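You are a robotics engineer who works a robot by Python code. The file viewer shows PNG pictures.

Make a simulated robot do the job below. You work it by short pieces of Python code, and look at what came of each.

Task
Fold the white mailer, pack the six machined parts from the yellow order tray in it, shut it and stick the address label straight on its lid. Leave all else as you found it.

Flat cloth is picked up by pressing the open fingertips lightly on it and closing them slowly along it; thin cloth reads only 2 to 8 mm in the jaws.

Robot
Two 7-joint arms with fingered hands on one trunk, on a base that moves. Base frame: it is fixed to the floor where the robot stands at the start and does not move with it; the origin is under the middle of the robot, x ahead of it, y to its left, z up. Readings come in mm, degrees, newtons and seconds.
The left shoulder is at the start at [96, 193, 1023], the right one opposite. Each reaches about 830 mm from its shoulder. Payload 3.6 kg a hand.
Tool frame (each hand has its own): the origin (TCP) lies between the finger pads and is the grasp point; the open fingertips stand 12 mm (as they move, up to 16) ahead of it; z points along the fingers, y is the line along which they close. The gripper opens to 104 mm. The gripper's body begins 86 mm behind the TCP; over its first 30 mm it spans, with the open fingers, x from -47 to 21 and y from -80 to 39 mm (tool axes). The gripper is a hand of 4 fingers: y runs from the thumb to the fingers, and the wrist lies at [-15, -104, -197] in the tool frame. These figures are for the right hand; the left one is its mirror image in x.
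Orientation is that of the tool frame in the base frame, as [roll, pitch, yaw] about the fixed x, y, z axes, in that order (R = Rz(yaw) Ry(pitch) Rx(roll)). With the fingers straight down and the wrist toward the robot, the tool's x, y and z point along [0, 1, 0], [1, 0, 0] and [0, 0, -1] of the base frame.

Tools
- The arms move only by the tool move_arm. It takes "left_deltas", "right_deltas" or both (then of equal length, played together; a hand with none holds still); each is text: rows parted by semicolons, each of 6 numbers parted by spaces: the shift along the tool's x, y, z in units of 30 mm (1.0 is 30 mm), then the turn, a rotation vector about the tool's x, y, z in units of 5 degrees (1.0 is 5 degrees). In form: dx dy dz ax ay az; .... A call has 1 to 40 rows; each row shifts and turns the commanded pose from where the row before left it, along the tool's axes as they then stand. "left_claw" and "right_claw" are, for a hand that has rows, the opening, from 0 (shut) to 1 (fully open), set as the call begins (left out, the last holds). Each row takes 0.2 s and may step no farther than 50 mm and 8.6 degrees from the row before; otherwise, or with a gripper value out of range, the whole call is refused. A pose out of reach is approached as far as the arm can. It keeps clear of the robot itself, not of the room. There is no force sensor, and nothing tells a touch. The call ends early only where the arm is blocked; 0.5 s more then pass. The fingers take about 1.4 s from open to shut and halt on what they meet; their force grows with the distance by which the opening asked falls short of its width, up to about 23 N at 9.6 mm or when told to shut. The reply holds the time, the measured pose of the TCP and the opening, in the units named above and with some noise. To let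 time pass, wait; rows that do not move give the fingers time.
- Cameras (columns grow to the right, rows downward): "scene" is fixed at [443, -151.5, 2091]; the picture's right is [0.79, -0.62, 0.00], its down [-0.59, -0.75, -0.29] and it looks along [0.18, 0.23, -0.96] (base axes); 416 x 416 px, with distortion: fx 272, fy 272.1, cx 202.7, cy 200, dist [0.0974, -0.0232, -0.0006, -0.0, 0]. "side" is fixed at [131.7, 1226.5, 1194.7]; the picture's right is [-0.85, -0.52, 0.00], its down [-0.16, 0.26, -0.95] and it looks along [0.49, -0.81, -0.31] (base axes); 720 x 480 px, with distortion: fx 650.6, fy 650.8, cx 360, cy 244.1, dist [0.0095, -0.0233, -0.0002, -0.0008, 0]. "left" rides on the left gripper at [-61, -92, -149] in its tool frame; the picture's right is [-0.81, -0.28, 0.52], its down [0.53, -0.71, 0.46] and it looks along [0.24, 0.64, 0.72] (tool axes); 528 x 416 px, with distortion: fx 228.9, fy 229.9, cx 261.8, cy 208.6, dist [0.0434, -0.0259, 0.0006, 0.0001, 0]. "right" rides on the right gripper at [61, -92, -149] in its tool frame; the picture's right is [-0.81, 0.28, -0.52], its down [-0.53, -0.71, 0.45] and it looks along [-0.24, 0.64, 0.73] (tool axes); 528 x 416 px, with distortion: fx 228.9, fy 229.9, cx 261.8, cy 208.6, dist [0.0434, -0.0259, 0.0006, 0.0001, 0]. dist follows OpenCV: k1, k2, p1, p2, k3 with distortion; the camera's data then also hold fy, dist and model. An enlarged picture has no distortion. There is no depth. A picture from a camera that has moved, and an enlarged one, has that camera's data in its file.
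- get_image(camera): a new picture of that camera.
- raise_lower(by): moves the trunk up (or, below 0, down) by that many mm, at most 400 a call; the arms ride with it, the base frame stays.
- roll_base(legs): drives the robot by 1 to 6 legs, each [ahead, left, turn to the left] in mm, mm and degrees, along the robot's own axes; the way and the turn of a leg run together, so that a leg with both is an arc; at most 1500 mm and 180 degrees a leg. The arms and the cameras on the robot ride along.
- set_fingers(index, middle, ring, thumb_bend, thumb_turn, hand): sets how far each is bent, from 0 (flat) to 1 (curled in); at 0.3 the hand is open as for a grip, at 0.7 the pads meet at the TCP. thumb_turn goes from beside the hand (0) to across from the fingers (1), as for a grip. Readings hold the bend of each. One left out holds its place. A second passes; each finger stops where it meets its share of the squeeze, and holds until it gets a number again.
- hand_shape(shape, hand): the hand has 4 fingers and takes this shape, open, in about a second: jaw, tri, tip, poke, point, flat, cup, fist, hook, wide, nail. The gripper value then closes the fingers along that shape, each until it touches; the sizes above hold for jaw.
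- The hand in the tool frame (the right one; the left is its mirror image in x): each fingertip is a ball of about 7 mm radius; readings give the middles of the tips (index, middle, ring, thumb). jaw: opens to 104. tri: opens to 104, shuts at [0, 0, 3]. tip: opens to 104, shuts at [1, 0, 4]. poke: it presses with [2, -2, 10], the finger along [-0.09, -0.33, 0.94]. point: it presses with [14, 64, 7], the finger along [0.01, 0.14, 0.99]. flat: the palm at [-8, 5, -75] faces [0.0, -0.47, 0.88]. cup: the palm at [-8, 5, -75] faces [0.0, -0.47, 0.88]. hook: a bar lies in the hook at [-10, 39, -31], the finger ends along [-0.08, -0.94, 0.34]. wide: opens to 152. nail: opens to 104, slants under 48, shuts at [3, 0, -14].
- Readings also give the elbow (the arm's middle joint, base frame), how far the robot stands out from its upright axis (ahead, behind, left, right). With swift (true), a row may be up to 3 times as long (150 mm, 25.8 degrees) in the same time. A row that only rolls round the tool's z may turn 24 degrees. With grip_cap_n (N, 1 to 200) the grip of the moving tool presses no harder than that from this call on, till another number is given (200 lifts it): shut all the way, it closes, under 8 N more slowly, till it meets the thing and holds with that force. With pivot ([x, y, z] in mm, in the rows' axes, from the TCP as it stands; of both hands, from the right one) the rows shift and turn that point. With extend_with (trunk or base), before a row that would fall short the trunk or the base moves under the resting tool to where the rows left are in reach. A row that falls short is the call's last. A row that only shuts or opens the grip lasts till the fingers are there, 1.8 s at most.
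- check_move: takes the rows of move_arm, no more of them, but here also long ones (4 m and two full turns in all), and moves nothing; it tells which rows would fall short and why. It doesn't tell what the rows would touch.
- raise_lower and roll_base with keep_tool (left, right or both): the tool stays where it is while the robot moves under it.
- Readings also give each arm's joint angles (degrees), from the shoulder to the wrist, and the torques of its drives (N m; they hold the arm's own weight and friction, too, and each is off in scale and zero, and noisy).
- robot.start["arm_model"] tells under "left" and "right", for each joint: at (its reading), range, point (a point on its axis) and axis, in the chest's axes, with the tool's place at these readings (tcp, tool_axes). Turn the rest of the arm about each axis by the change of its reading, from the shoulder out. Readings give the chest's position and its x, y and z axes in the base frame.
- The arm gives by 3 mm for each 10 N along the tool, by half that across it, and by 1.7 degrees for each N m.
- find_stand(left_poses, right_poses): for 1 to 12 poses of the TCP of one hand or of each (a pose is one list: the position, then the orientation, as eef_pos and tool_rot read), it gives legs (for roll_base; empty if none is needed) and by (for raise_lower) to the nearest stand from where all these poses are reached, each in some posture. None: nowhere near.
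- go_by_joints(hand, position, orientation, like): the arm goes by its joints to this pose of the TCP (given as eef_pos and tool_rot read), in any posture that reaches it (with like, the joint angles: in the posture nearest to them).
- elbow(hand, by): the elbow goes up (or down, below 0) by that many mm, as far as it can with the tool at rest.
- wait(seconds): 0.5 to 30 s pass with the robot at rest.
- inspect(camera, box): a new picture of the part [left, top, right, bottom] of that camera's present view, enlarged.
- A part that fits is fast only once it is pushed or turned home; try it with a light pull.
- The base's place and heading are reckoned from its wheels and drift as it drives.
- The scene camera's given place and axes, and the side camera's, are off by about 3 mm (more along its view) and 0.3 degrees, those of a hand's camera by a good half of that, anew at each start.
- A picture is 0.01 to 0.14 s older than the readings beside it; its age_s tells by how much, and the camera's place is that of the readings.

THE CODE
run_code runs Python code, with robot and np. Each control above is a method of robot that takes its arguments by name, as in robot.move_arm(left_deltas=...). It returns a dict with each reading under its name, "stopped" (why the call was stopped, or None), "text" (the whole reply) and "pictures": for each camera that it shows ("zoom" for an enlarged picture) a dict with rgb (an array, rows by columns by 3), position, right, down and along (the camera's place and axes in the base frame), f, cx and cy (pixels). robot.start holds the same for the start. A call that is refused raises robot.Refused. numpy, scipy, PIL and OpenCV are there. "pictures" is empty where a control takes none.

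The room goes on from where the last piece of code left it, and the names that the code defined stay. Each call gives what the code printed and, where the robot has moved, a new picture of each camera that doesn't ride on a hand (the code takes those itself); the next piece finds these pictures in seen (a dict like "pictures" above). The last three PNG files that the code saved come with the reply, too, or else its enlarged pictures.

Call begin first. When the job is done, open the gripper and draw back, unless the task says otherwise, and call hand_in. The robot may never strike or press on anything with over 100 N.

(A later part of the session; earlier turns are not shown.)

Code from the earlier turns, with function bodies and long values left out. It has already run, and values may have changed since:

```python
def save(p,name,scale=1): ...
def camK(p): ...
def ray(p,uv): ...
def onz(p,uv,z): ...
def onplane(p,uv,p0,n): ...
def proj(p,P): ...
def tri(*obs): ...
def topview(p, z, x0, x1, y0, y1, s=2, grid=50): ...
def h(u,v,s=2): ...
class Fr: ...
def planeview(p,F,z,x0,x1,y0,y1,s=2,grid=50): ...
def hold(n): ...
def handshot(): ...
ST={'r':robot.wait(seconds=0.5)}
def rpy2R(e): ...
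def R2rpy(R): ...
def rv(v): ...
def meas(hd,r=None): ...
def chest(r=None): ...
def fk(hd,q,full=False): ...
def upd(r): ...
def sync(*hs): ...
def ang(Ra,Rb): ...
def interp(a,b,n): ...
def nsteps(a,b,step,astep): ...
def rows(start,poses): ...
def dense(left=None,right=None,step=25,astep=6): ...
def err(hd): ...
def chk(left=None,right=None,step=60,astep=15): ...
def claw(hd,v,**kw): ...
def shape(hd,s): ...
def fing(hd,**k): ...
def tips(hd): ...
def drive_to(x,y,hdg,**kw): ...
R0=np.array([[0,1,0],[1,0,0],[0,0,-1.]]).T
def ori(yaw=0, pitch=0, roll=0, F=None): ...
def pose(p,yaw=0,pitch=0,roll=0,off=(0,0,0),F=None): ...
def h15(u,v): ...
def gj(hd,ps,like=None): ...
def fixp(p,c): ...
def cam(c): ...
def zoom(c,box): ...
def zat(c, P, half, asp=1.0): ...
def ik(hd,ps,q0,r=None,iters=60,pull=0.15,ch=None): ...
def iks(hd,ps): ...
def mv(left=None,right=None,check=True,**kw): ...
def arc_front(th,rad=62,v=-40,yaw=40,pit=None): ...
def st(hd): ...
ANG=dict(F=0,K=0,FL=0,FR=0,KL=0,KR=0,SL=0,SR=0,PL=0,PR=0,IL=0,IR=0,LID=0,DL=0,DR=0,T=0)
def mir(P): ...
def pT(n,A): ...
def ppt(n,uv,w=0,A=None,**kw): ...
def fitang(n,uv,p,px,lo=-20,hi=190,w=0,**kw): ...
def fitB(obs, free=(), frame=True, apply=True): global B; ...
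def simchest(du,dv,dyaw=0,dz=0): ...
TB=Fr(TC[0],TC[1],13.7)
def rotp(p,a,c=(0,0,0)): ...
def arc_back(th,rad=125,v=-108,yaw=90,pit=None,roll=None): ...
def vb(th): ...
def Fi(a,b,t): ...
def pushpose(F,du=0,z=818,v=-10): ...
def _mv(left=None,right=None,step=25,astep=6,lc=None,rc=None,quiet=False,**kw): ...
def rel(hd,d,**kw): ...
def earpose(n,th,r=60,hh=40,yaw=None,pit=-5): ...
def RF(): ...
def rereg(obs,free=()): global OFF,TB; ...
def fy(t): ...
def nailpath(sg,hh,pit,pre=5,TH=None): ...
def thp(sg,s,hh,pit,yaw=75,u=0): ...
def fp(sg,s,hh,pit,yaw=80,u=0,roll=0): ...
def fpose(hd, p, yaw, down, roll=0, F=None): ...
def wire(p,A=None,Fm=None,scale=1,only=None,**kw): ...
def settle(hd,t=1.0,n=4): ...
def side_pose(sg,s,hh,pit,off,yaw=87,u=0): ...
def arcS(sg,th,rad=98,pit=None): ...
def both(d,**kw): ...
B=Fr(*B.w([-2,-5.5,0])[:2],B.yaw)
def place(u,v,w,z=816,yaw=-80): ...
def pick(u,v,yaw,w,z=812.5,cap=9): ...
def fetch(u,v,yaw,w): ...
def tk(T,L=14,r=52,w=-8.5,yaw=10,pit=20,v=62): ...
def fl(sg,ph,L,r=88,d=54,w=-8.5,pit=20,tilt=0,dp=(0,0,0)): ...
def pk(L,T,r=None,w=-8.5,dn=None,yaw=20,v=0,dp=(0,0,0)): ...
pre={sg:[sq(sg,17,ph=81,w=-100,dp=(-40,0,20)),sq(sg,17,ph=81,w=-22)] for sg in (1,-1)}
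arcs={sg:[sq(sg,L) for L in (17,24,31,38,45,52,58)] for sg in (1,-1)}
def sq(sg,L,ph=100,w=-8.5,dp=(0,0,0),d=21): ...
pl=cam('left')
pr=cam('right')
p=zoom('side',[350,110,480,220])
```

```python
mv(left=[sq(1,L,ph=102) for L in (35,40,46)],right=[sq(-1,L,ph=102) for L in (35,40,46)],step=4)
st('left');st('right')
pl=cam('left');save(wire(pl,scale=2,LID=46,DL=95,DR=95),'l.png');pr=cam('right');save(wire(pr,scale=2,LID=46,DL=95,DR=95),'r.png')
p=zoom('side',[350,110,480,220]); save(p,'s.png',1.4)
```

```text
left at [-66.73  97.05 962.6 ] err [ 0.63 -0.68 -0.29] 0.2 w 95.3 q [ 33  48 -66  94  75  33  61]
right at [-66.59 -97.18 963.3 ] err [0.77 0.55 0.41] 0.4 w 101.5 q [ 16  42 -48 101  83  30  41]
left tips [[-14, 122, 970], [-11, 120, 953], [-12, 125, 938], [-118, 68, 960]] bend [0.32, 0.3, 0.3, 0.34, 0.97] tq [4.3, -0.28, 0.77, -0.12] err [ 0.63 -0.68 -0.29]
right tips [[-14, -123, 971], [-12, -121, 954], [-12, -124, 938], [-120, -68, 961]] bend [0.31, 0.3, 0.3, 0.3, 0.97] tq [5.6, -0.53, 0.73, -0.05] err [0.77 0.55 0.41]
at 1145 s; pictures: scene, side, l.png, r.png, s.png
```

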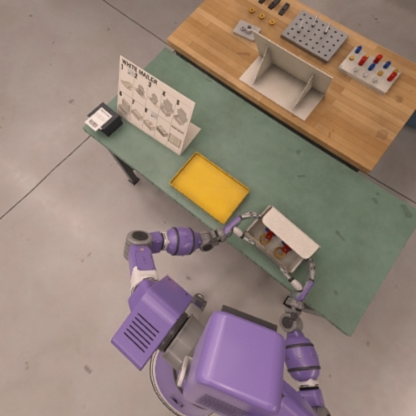

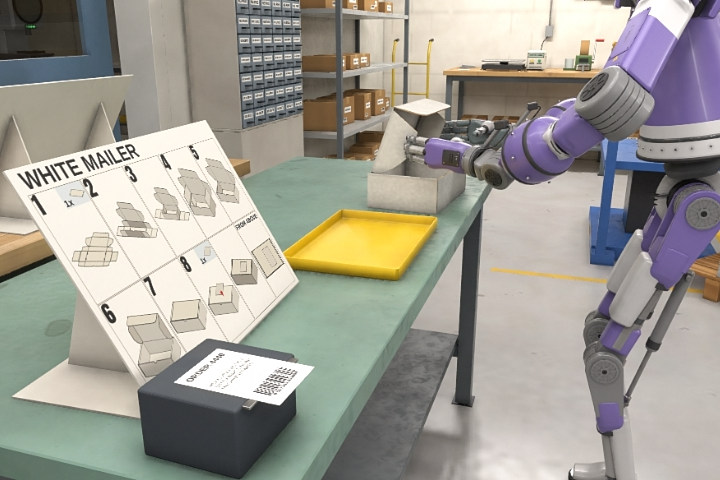

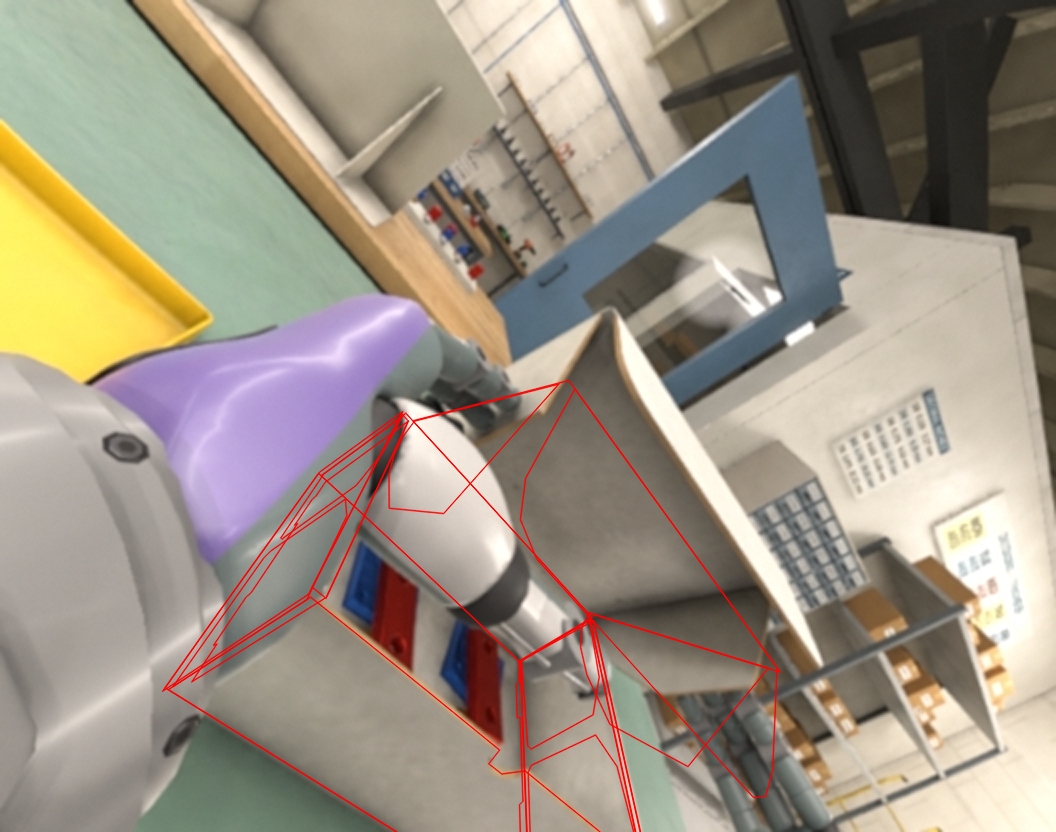

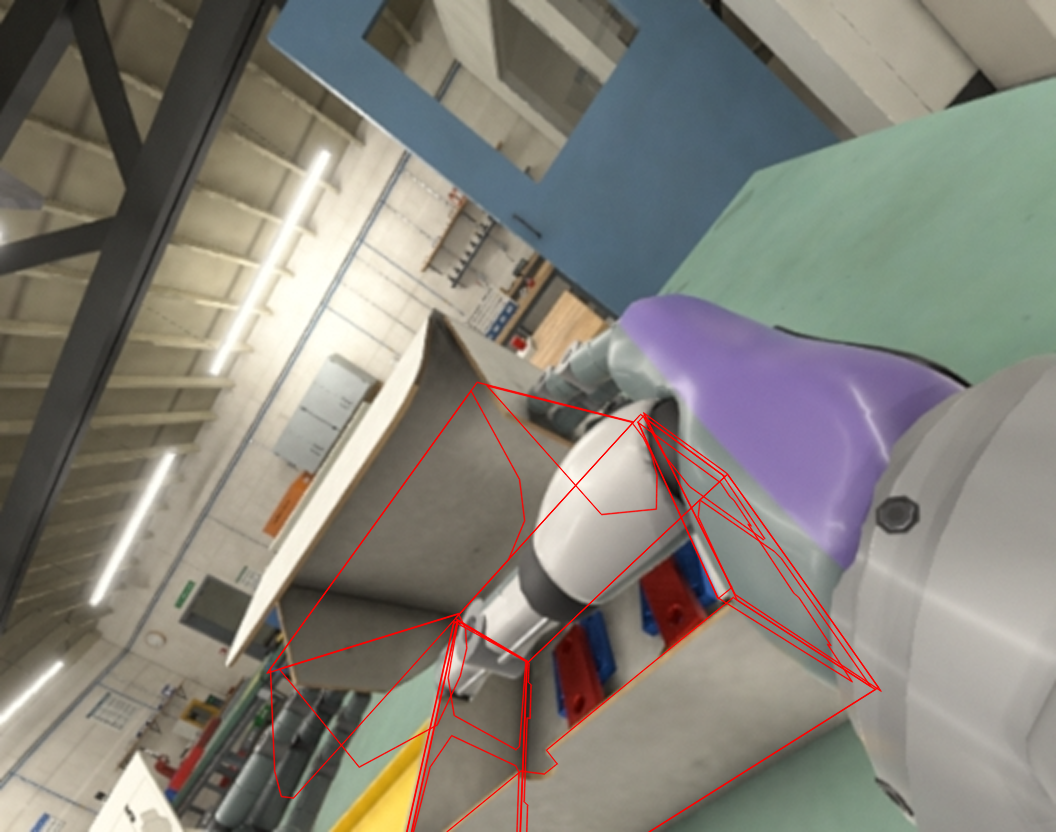

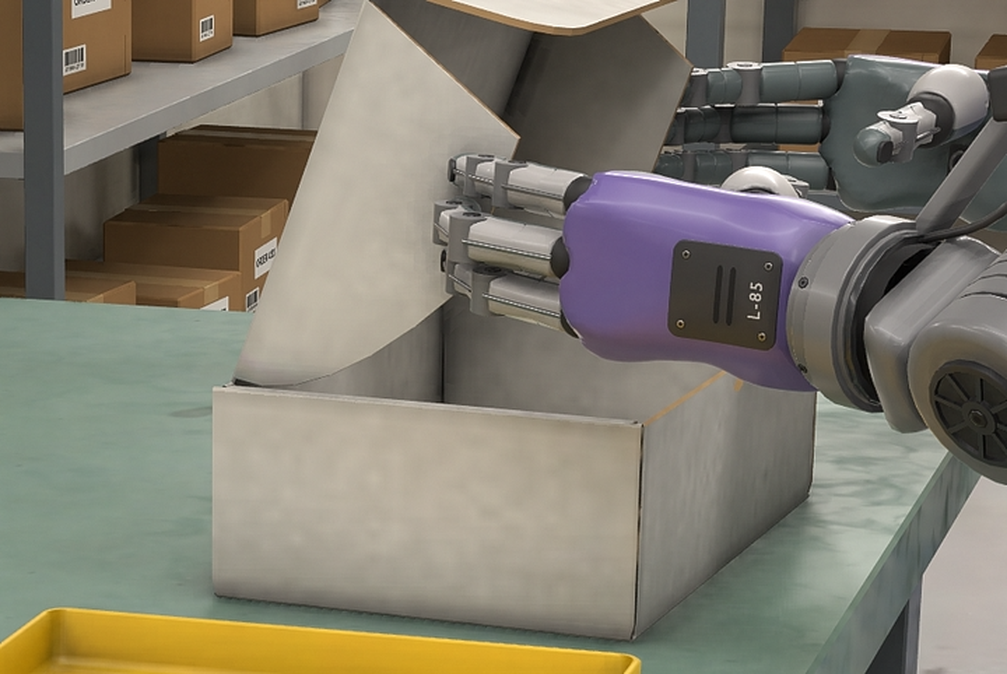

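```python
mv(left=sq(1,46,w=-35),right=sq(-1,46,w=-35),step=8)
pl=cam('left');pr=cam('right')
save(wire(pl,scale=2,LID=21,DL=82,DR=82),'l.png');save(wire(pr,scale=2,LID=21,DL=82,DR=82),'r.png')
mv(left=[sq(1,21,ph=81,w=-30)],right=[sq(-1,21,ph=81,w=-30)],step=10)
pl=cam('left');pr=cam('right')
save(wire(pl,scale=2,LID=21,DL=82,DR=82),'l.png');save(wire(pr,scale=2,LID=21,DL=82,DR=82),'r.png')
```

```text
left at [-69.82 124.78 959.9 ] err [0.74 0.18 0.1 ] 0.2 w 97.4 q [ 34  51 -68  92  71  35  68]
right at [ -69.76 -124.82  959.6 ] err [ 0.8  -0.22 -0.2 ] 0.4 w 101.5 q [ 15  46 -48 100  79  32  48]
left at [ -18.74  127.6  1011.9 ] err [ 0.29  0.91 -0.06] 0.1 w 97.4 q [ 42  54 -62 100 112  14  39]
right at [ -19.57 -127.53 1010.9 ] err [-0.54 -0.83 -1.06] 0.3 w 101.5 q [ 28  53 -50 110 133  24  12]
at 1153 s; pictures: scene, side, l.png, r.png
```

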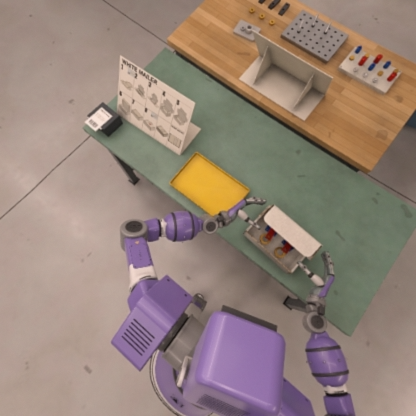

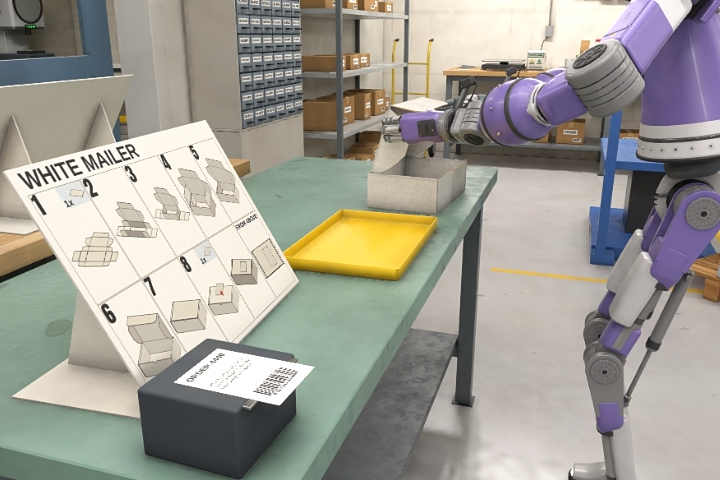

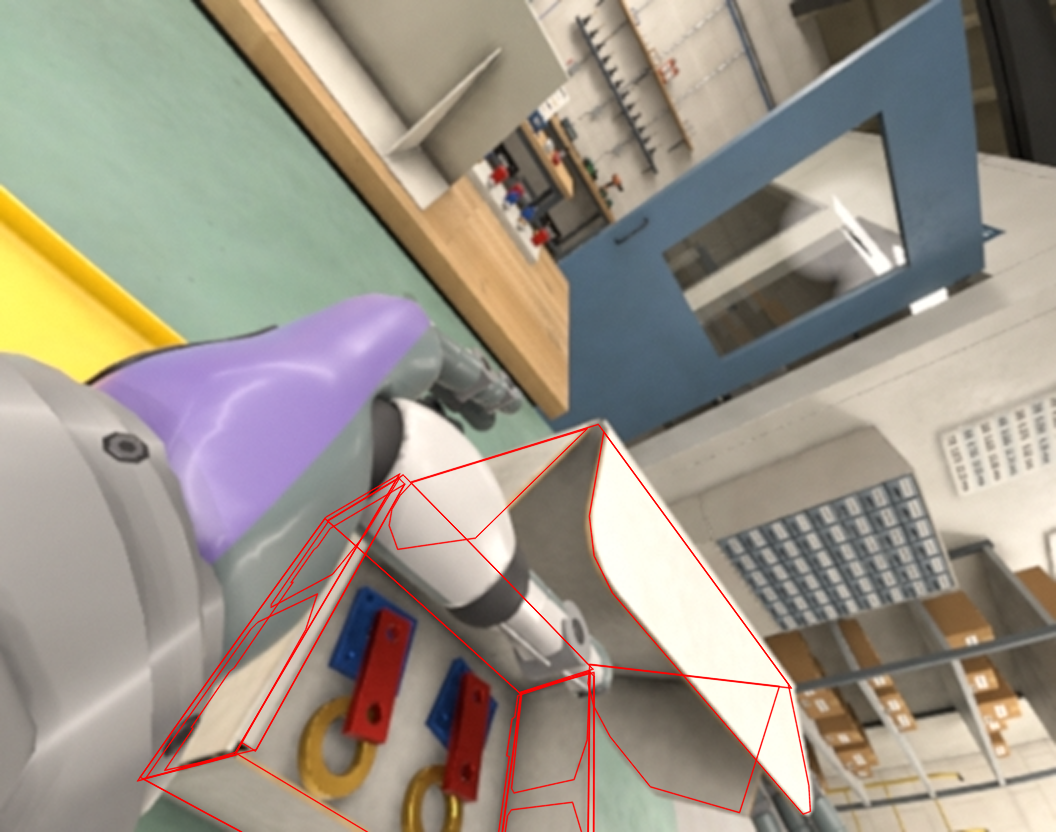

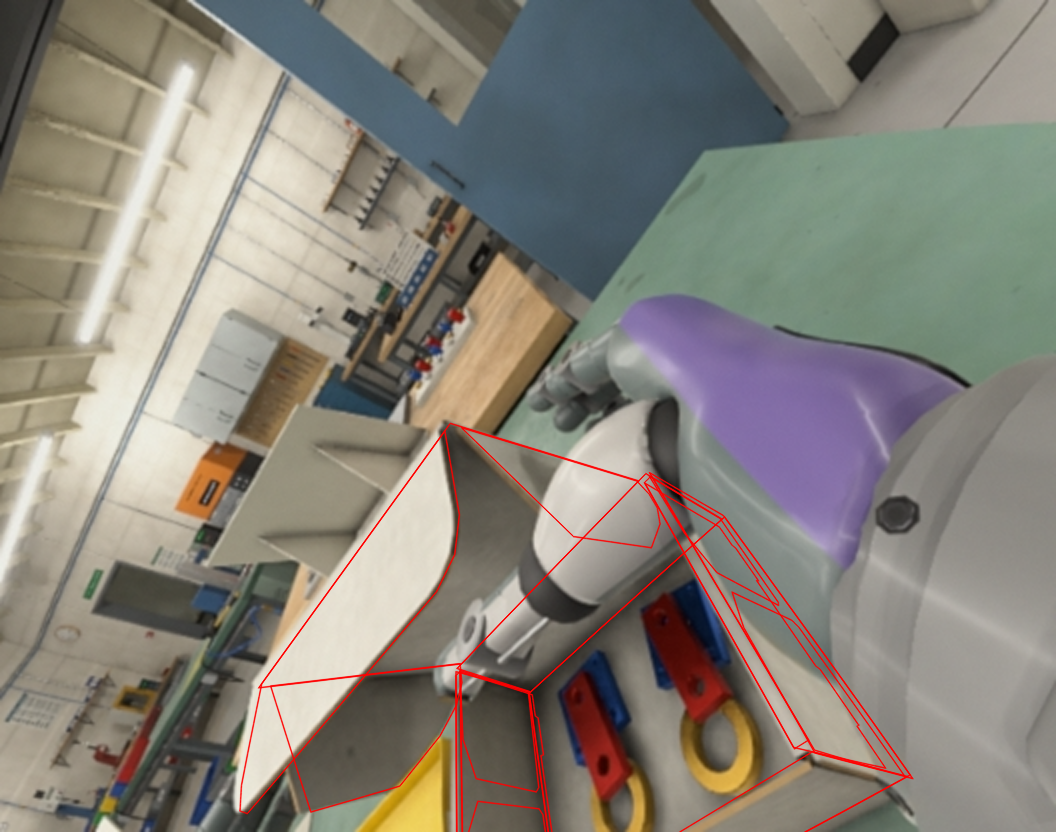

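```python
def sq(sg,L,ph=98,w=-0.5,dp=(0,0,0),d=18): return fl(sg,ph,L,r=122,d=d,w=w,pit=25,tilt=-8+0.4*(L-21),dp=dp)
mv(left=[sq(1,21,ph=90,w=-12),sq(1,21)],right=[sq(-1,21,ph=90,w=-12),sq(-1,21)],step=4)
st('left');st('right')
for L in (28,35,42):
    mv(left=[sq(1,L)],right=[sq(-1,L)],step=4,quiet=True)
    st('left');st('right')
pl=cam('left');save(wire(pl,scale=2,LID=42,DL=98,DR=98),'l.png');pr=cam('right');save(wire(pr,scale=2,LID=42,DL=98,DR=98),'r.png')
p=zoom('side',[350,110,480,220]); save(p,'s.png',1.4)
```

```text
left at [ -20.46   96.99 1012.2 ] err [2.41 3.31 0.65] 0.7 w 98.1 q [ 42  51 -63 101 111  16  36]
right at [ -21.93  -97.79 1012.2 ] err [ 0.94 -4.11  0.65] 0.9 w 102.0 q [ 29  49 -52 109 131  25  10]
left tips [[34, 120, 1010], [33, 121, 993], [30, 123, 978], [-72, 69, 1019]] bend [0.29, 0.29, 0.3, 0.34, 0.97] tq [5.69, -0.39, -0.51, -0.2] err [2.41 3.31 0.65]
right tips [[34, -123, 1010], [33, -122, 993], [28, -124, 977], [-75, -70, 1020]] bend [0.29, 0.28, 0.3, 0.29, 0.97] tq [6.98, -0.6, -1.12, -0.12] err [ 0.94 -4.11  0.65]
left tips [[19, 118, 1003], [19, 118, 985], [17, 122, 970], [-87, 68, 1006]] bend [0.3, 0.3, 0.3, 0.34, 0.97] tq [5.52, -0.58, -0.1, -0.13] err [ 1.34  2.33 -0.01]
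right tips [[17, -116, 1002], [18, -118, 986], [17, -122, 969], [-88, -68, 1006]] bend [0.34, 0.32, 0.3, 0.3, 0.97] tq [7.42, -0.83, -1.11, -0.06] err [ 2.38 -2.66 -0.21]
left tips [[7, 116, 993], [6, 116, 975], [6, 120, 960], [-100, 67, 991]] bend [0.31, 0.3, 0.3, 0.34, 0.97] tq [4.28, -0.29, 0.53, -0.13] err [ 1.94  0.69 -0.42]
right tips [[2, -114, 994], [6, -116, 977], [4, -120, 960], [-103, -66, 992]] bend [0.33, 0.3, 0.3, 0.3, 0.97] tq [5.53, -0.56, 0.32, -0.01] err [ 0.27 -0.32  0.38]
left tips [[-7, 117, 982], [-6, 116, 965], [-6, 120, 949], [-113, 67, 975]] bend [0.3, 0.3, 0.3, 0.34, 0.97] tq [4.08, -0.29, 0.84, -0.14] err [-0.06  0.77 -0.52]
right tips [[-5, -116, 982], [-4, -115, 965], [-5, -119, 948], [-112, -66, 975]] bend [0.3, 0.3, 0.3, 0.3, 0.97] tq [6.34, -0.46, 0.57, -0.09] err [ 1.17  0.11 -0.52]
at 1167 s; pictures: scene, side, l.png, r.png, s.png
```

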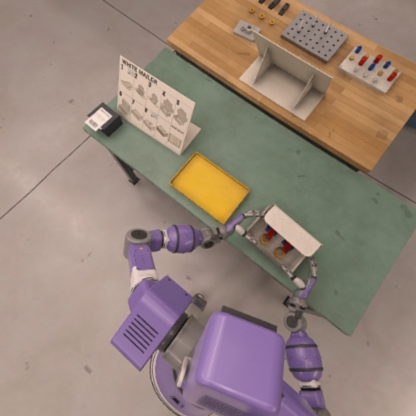

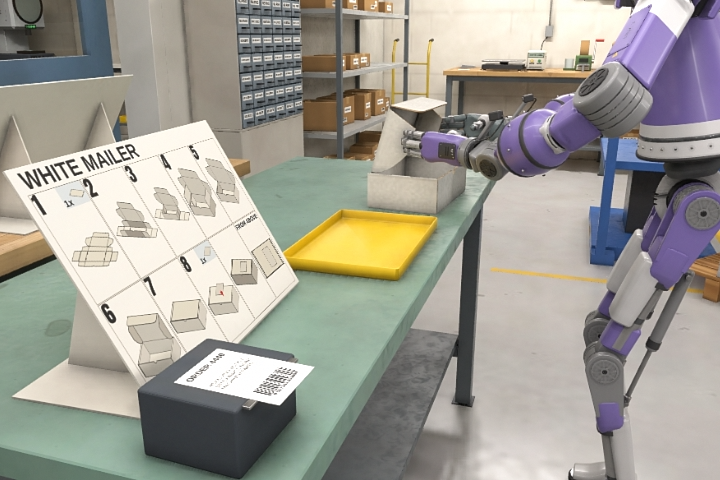

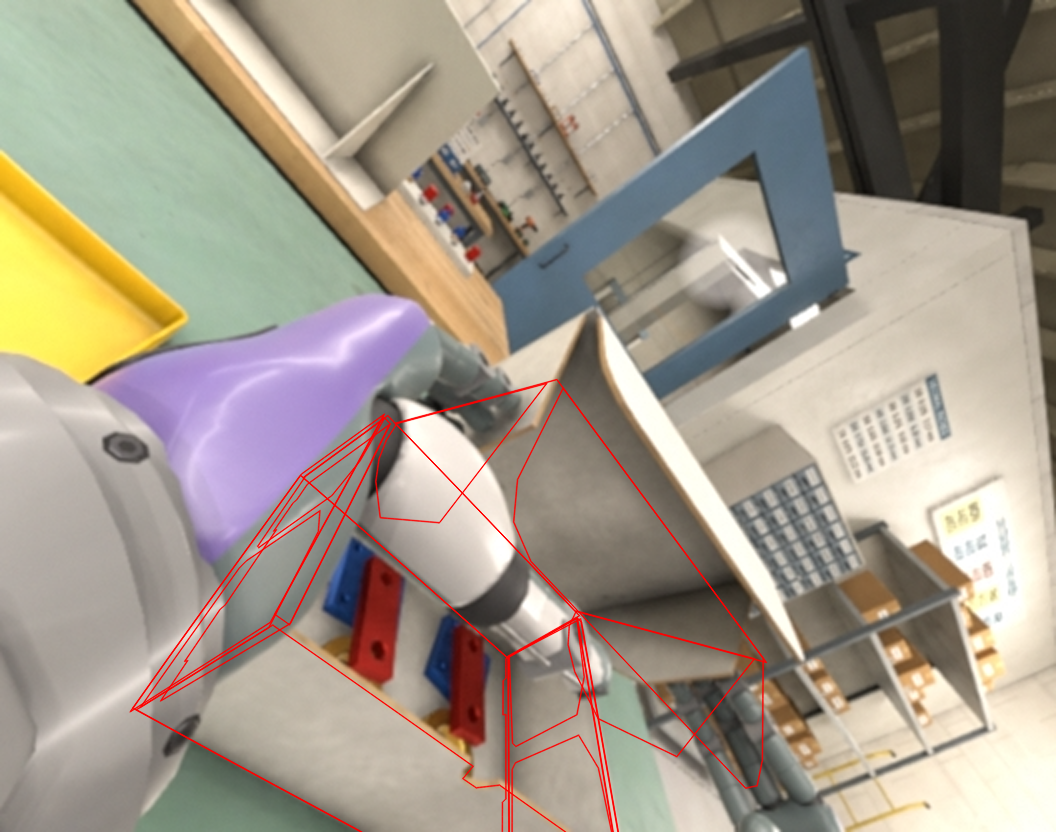

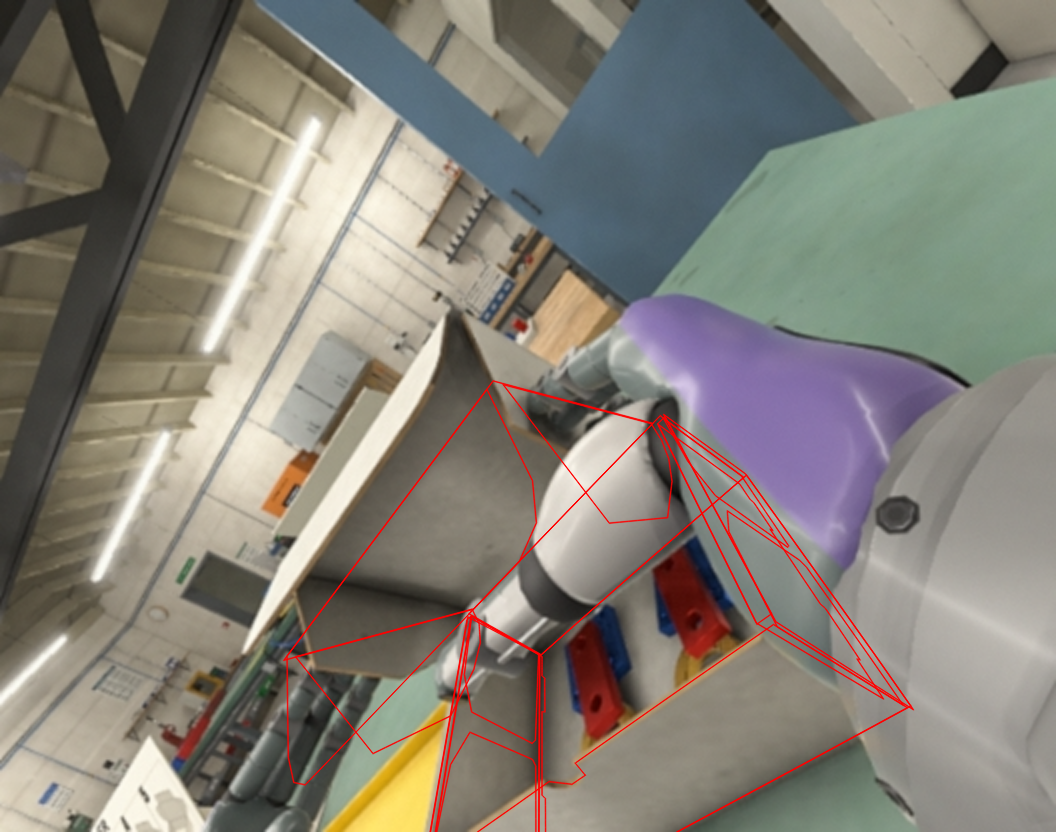

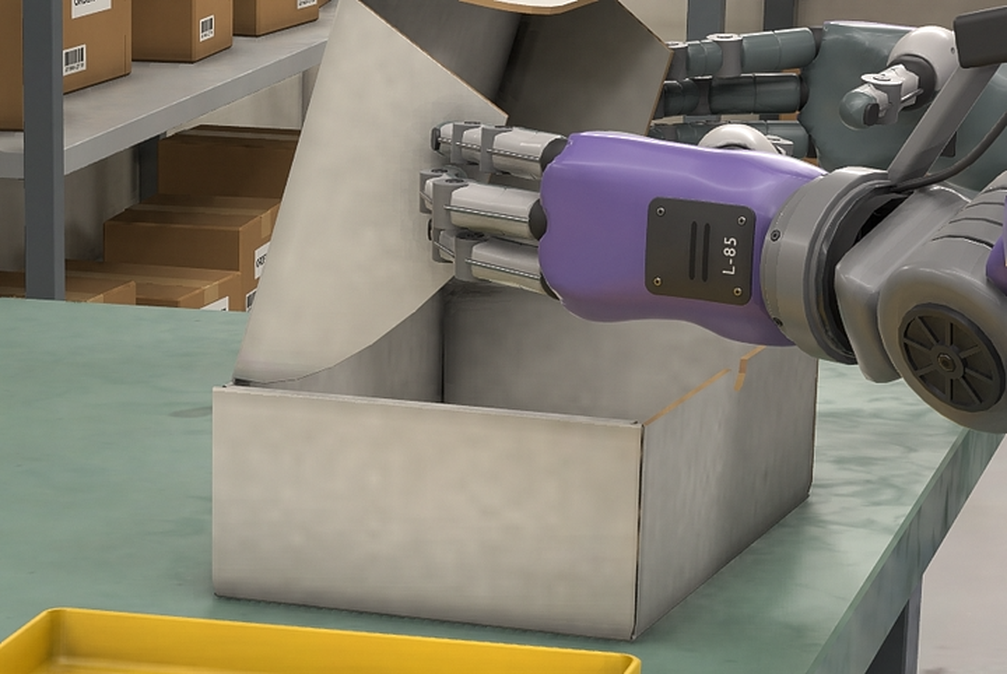

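```python
mv(left=sq(1,42,w=-45),right=sq(-1,42,w=-45),step=8)
def cg(sg,L,vth=119.5,dn=0,r=122,p=-25,S=71):
    # corner grip: thumb ball at |v|=vth, finger balls 8.5+dn behind the lid
    hinge=ppt('LID',(166,0));e=ppt('LID',(167,0),LID=L)-ppt('LID',(166,0),LID=L);n=np.array([e[2],0,-e[0]])
    tl=np.degrees(np.arctan2(-e[0],e[2]))
    Rr=rv([0,-tl,0])@rv([-sg*90,0,0])@rv([0,-p,0])@R0
    th=hinge+e*r+n*(8.5+dn-S*np.cos(np.radians(p)))+np.array([0,sg*vth,0])
    return (B.w(th-Rr@np.array([0,-S/2,4])),B.R@Rr)
pre={sg:[cg(sg,20,vth=225,dn=-10),cg(sg,20,vth=190,dn=10),cg(sg,20,vth=142,dn=10)] for sg in (1,-1)}
print(chk(left=pre[1]+[cg(1,L) for L in (20,35,55)],right=pre[-1]+[cg(-1,L) for L in (20,35,55)]))
for sg,hd in ((1,'left'),(-1,'right')):
    for a in (pre[sg][0],cg(sg,20),cg(sg,55)): print(hd,B.l(a[0]));iks(hd,a)
```

```text
left at [-63.67 137.37 971.  ] err [ 1.58 -0.38 -1.04] 0.4 w 96.1 q [ 36  54 -68  92  68  32  74]
right at [ -64.43 -137.11  971.7 ] err [ 0.82  0.64 -0.34] 0.1 w 104.1 q [ 14  49 -45 102  79  27  51]
left hand would fall short: row 3, 4, 5, 6, 7, 8, 9, 10 (row 3: the arm is stretched; short by 12.0 mm and 5.0 degrees; the last pose is in reach with the trunk moved by -100.0 mm; with extend_with the robot looks for a place from which the rows are in reach)
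right hand would fall short: row 4, 5, 6, 7, 8, 9, 10 (row 4: the arm is stretched; short by 16.0 mm and 7.0 degrees; the last pose is in reach with the trunk moved by -50.0 mm; with extend_with the robot looks for a place from which the rows are in reach)
left fingertips at the last pose, as now bent (base frame): [[829.0, -135.0, 984.0], [843.0, -133.0, 973.0], [856.0, -128.0, 966.0], [763.0, -94.0, 895.0]]
right fingertips at the last pose, as now bent (base frame): [[854.0, -295.0, 984.0], [867.0, -292.0, 974.0], [883.0, -293.0, 966.0], [804.0, -354.0, 896.0]]
left [ 18.74 213.62 989.6 ]
left [ 28.25 108.12 992.69]
left [-23.8  108.12 939.31]
right [  18.74 -213.62  989.6 ]
right [  28.25 -108.12  992.69]
right [ -23.8  -108.12  939.31]
at 1172 s; pictures: scene, side
```

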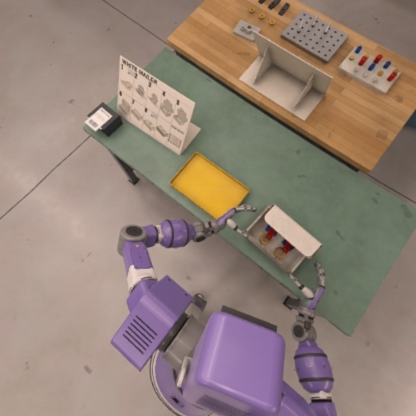

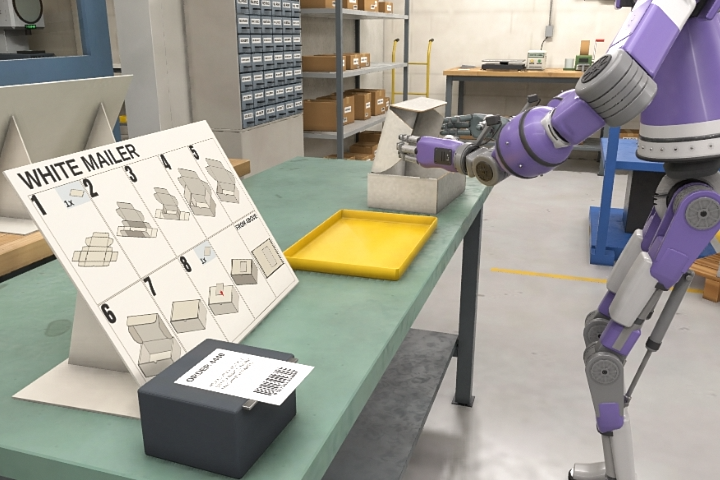

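```python
for du,dv,dz in ((0,0,-120),(0,0,-180),(60,35,-100),(100,35,-60),(100,35,-120)):
    ch=simchest(du,dv,0,dz);out=[]
    for sg,hd in ((1,'left'),(-1,'right')):
        for a in (pre[sg][1],cg(sg,20),cg(sg,55)):
            q,e,m,el=ik(hd,a,[55,45,-50,60,90,-40,0],pull=0.4,ch=ch);out.append('%s e%.0f m%.0f q4 %.0f q6 %.0f'%(hd[0],e,m,q[3],q[5]))
    print(du,dv,dz,out)
print(TB.l(B.w([0,0,0])),TB.yaw,B.yaw, TB.l(np.r_[ST['r']['robot x, y, heading'][:2],0]))
```

```text
0 0 -120 ['l e41 m0 q4 2 q6 -104', 'l e5 m12 q4 14 q6 -100', 'l e0 m14 q4 33 q6 -101', 'r e0 m21 q4 39 q6 -94', 'r e0 m32 q4 54 q6 -83', 'r e0 m28 q4 61 q6 -87']
0 0 -180 ['l e22 m0 q4 2 q6 -103', 'l e0 m21 q4 35 q6 -94', 'l e0 m20 q4 50 q6 -95', 'r e0 m24 q4 51 q6 -91', 'r e0 m35 q4 63 q6 -80', 'r e0 m32 q4 72 q6 -83']
60 35 -100 ['l e0 m19 q4 43 q6 -96', 'l e0 m30 q4 59 q6 -85', 'l e0 m26 q4 64 q6 -89', 'r e0 m22 q4 58 q6 -93', 'r e0 m32 q4 71 q6 -83', 'r e0 m28 q4 74 q6 -87']
100 35 -60 ['l e0 m21 q4 53 q6 -94', 'l e0 m32 q4 66 q6 -83', 'l e0 m26 q4 68 q6 -89', 'r e0 m24 q4 65 q6 -91', 'r e0 m33 q4 76 q6 -82', 'r e0 m28 q4 77 q6 -87']
100 35 -120 ['l e0 m25 q4 65 q6 -90', 'l e0 m35 q4 76 q6 -80', 'l e0 m30 q4 80 q6 -85', 'r e0 m27 q4 75 q6 -88', 'r e0 m36 q4 86 q6 -79', 'r e0 m32 q4 88 q6 -83']
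[154.13 461.09   0.  ] 14.282959008727076 9.023554076366583 [-370.21  473.62    0.  ]
at 1172 s; pictures: none, as the robot has not moved
```

```python
def hs(sg,P,pit,tilt=0): return (B.w(P),B.R@rv([0,-tilt,0])@rv([-sg*90,0,0])@rv([0,-pit,0])@R0)
mv(left=[hs(1,(-80,200,1000),15),hs(1,(-130,205,1100),10)],right=[hs(-1,(-80,-220,1000),15),hs(-1,(-130,-275,1100),10)])
x,y,_=B.w([-425,0,0])
drive_to(x,y,ST['r']['robot x, y, heading'][2])
upd(robot.raise_lower(by=-100));sync()
print(B.l(ST['r']['chest position']),B.l(meas('left')[0]),B.l(meas('right')[0]))
ANG.update(LID=20,DL=84,DR=84)
pl=cam('left');save(wire(pl,scale=2),'l.png');pr=cam('right');save(wire(pr,scale=2),'r.png')
```

```text
left at [-129.58  204.94 1097.9 ] err [ 0.42 -0.06 -2.1 ] 0.2 w 96.1 q [ 54  81 -79 108  41  35 114]
right at [-129.69 -275.18 1099.2 ] err [ 0.31 -0.18 -0.8 ] 0.2 w 104.1 q [ 18  94 -55 113  58  46  98]
[418.5, -286.6, 13.8]
[-377.16    3.38 1194.7 ] [ -29.99  241.07 1000.7 ] [ -30.44 -238.09 1000.  ]
at 1183 s; pictures: scene, side, l.png, r.png
```

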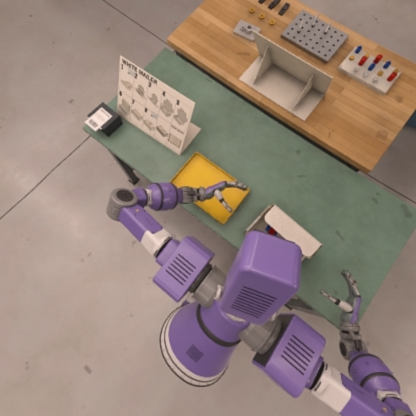

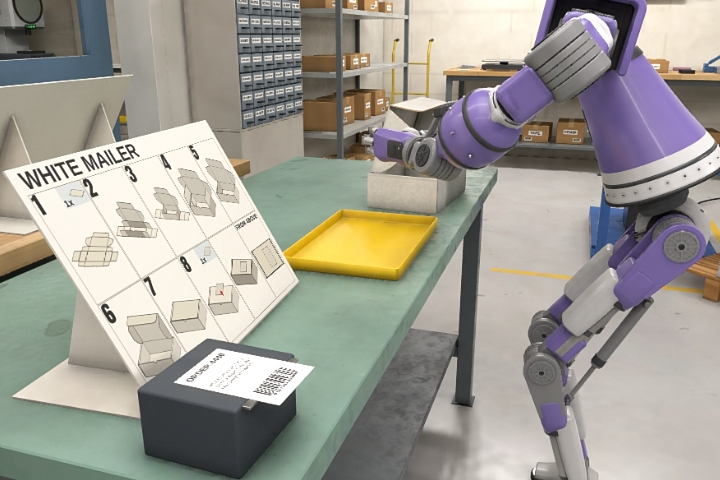

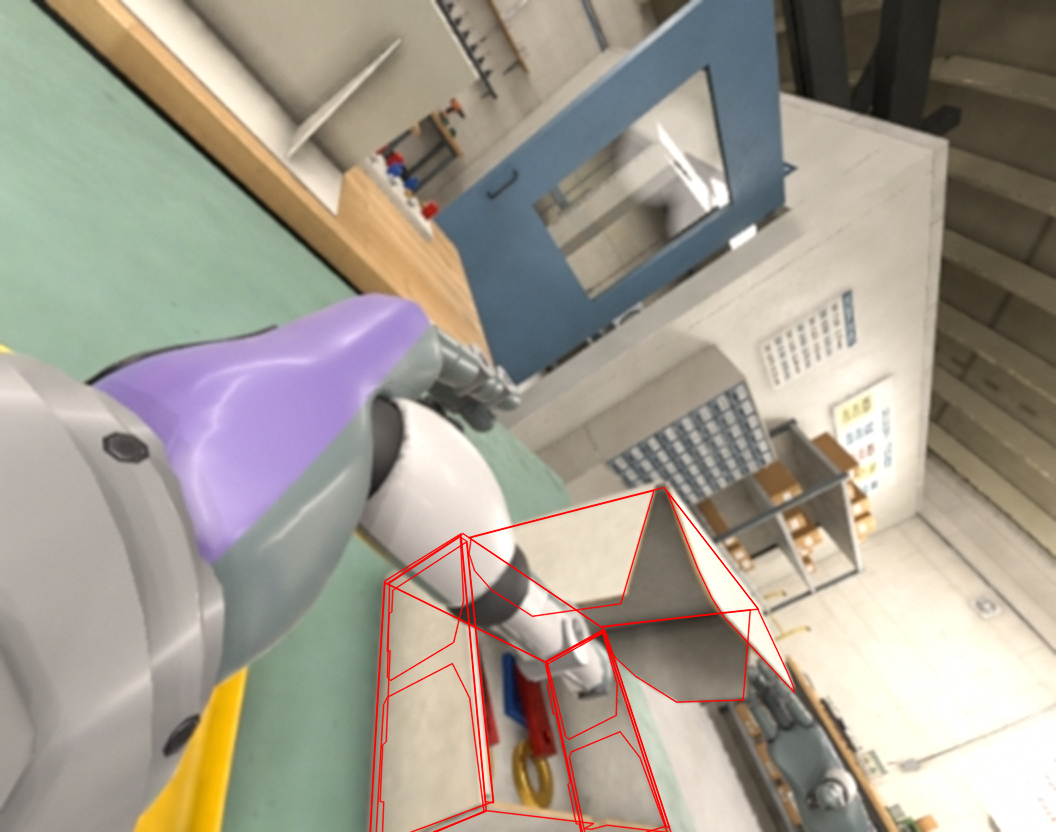

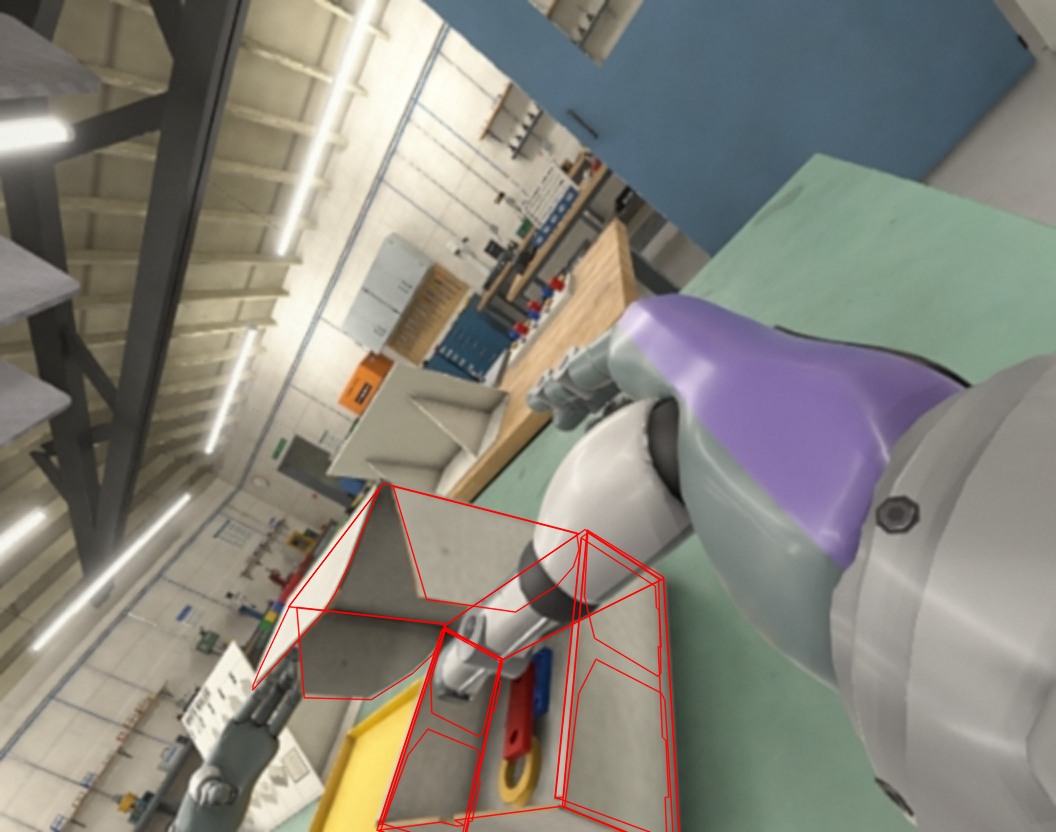

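```python
for hd in ('left','right'): claw(hd,0.53)
for hd in ('left','right'): settle(hd)
pre={sg:[cg(sg,20,vth=215,dn=5),cg(sg,20,vth=180,dn=10),cg(sg,20,vth=145,dn=10)] for sg in (1,-1)}
print(chk(left=pre[1]+[cg(1,L) for L in (20,35,55)],right=pre[-1]+[cg(-1,L) for L in (20,35,55)]))
mv(left=pre[1],right=pre[-1],step=15)
st('left');st('right')
pl=cam('left');save(wire(pl,scale=2),'l.png');pr=cam('right');save(wire(pr,scale=2),'r.png')
```

```text
left width 54.3 [0.49, 0.49, 0.49, 0.5, 1.0]
right width 50.9 [0.5, 0.5, 0.49, 0.51, 1.0]
left [0.49, 0.49, 0.49, 0.5, 1.0] [[-6.1, 34.7, 3.6], [10.3, 35.0, 4.4], [27.6, 35.3, 0.2], [0.8, -35.6, 3.1]]
right [0.49, 0.49, 0.49, 0.51, 1.0] [[6.0, 33.9, 4.1], [-10.5, 34.1, 4.2], [-28.5, 35.6, -0.2], [0.3, -35.2, 2.9]]
every row is in reach
left fingertips at the last pose, as now bent (base frame): [[813.0, -128.0, 965.0], [826.0, -126.0, 954.0], [839.0, -120.0, 946.0], [775.0, -103.0, 911.0]]
right fingertips at the last pose, as now bent (base frame): [[840.0, -307.0, 965.0], [853.0, -305.0, 955.0], [869.0, -305.0, 946.0], [813.0, -342.0, 912.0]]
left at [ 37.14 131.99 993.8 ] err [-0.63 -1.63 -1.98] 0.2 w 54.6 q [ 70  52 -59  84 -15  57 148]
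right at [  37.91 -134.12  993.9 ] err [ 0.14 -0.5  -1.88] 0.2 w 53.4 q [ 51  63 -41  92 -13  56 145]
left tips [[64, 114, 1009], [69, 113, 993], [76, 117, 977], [5, 144, 983]] bend [0.49, 0.49, 0.49, 0.5, 1.0] tq [2.57, 0.94, 0.32, -0.15] err [-0.63 -1.63 -1.98]
right tips [[64, -116, 1009], [69, -116, 993], [78, -119, 977], [6, -146, 984]] bend [0.49, 0.49, 0.49, 0.51, 1.0] tq [3.41, 0.83, 0.32, -0.06] err [ 0.14 -0.5  -1.88]
at 1196 s; pictures: scene, side, l.png, r.png
```

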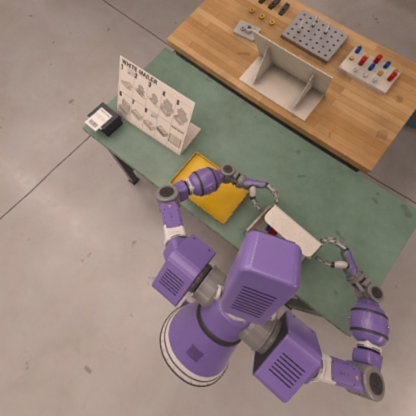

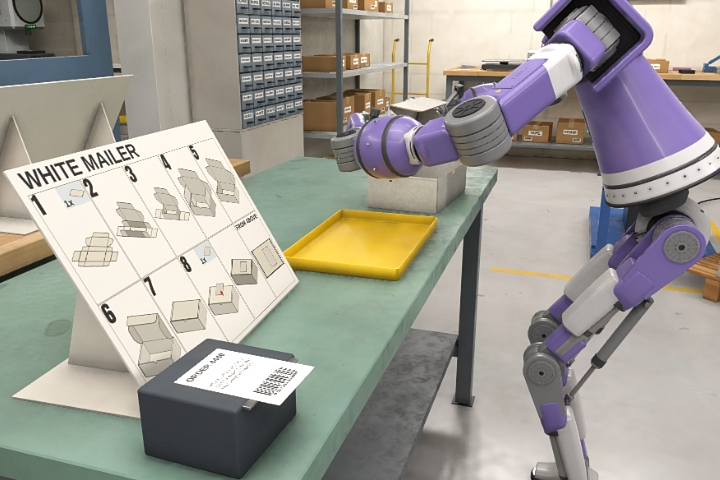

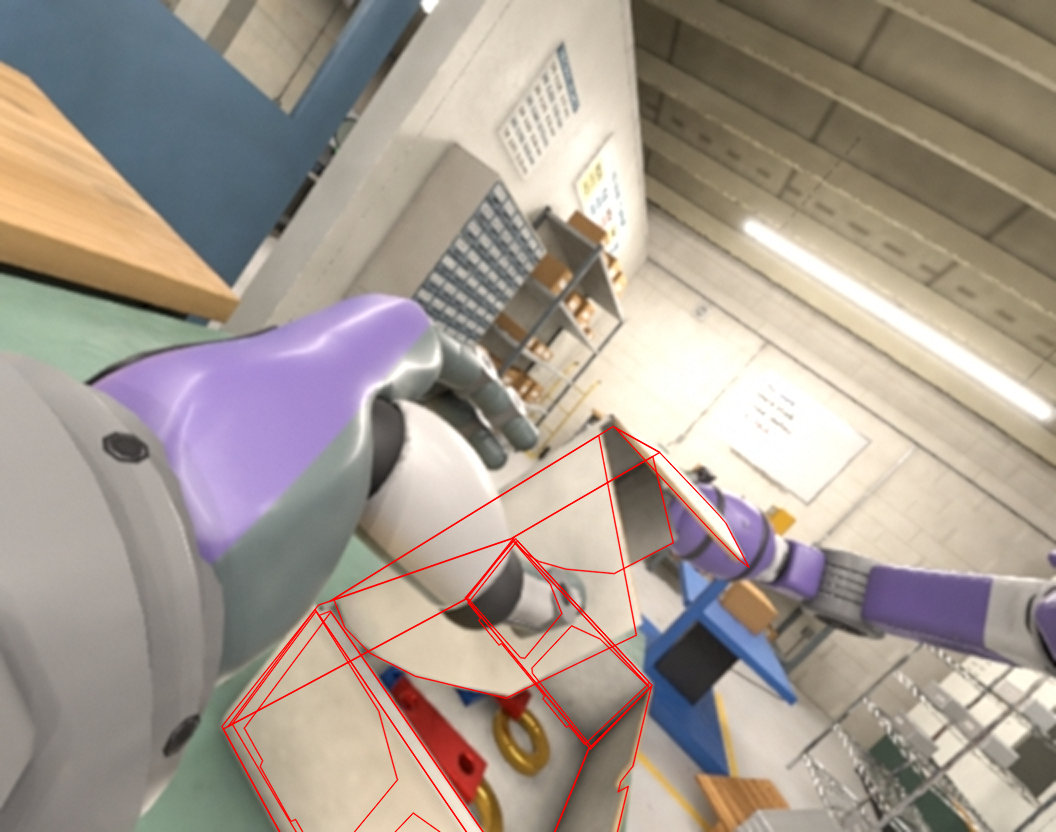

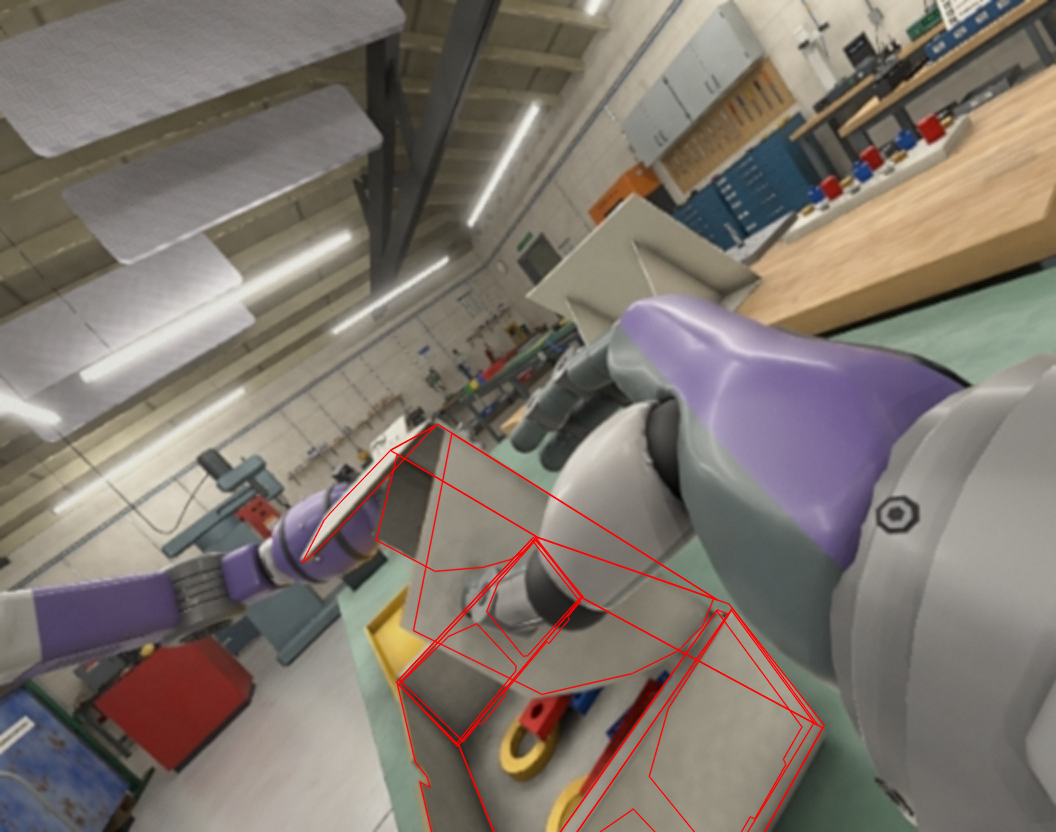

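```python
mv(left=[cg(1,20,vth=119.5,dn=6),cg(1,22)],right=[cg(-1,20,vth=119.5,dn=6),cg(-1,22)],step=5)
mv(left=[cg(1,L) for L in (28,34,40)],right=[cg(-1,L) for L in (28,34,40)],step=5)
st('left');st('right');print(B.l(ST['r']['left_elbow']),B.l(ST['r']['right_elbow']))
pl=cam('left');save(wire(pl,scale=2,LID=40,DL=94,DR=94),'l.png');pr=cam('right');save(wire(pr,scale=2,LID=40,DL=94,DR=94),'r.png')
```

```text
left at [ 25.21 109.18 988.8 ] err [ 0.73  1.06 -1.77] 0.5 w 55.2 q [ 68  51 -59  89 -16  53 145]
right at [  23.18 -108.9   989.8 ] err [-1.29 -0.78 -0.77] 0.1 w 53.4 q [ 49  62 -41  96 -13  52 142]
left at [ -5.48 109.09 963.8 ] err [ 0.09  0.97 -2.25] 0.8 w 55.2 q [ 59  52 -53  92 -16  56 125]
right at [  -6.25 -108.07  964.4 ] err [-0.68  0.05 -1.65] 0.3 w 55.1 q [ 40  61 -35  98 -13  55 121]
left tips [[15, 91, 987], [25, 90, 974], [37, 94, 961], [-33, 121, 944]] bend [0.49, 0.48, 0.49, 0.5, 1.0] tq [3.87, 0.53, 0.51, -0.07] err [ 0.09  0.97 -2.25]
right tips [[13, -90, 987], [24, -90, 974], [37, -93, 962], [-32, -120, 944]] bend [0.49, 0.49, 0.49, 0.49, 1.0] tq [3.92, 0.7, 0.49, 0.04] err [-0.68  0.05 -1.65]
[-270.88  435.46 1016.3 ] [-259.22 -444.97 1026.6 ]
at 1201 s; pictures: scene, side, l.png, r.png
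```

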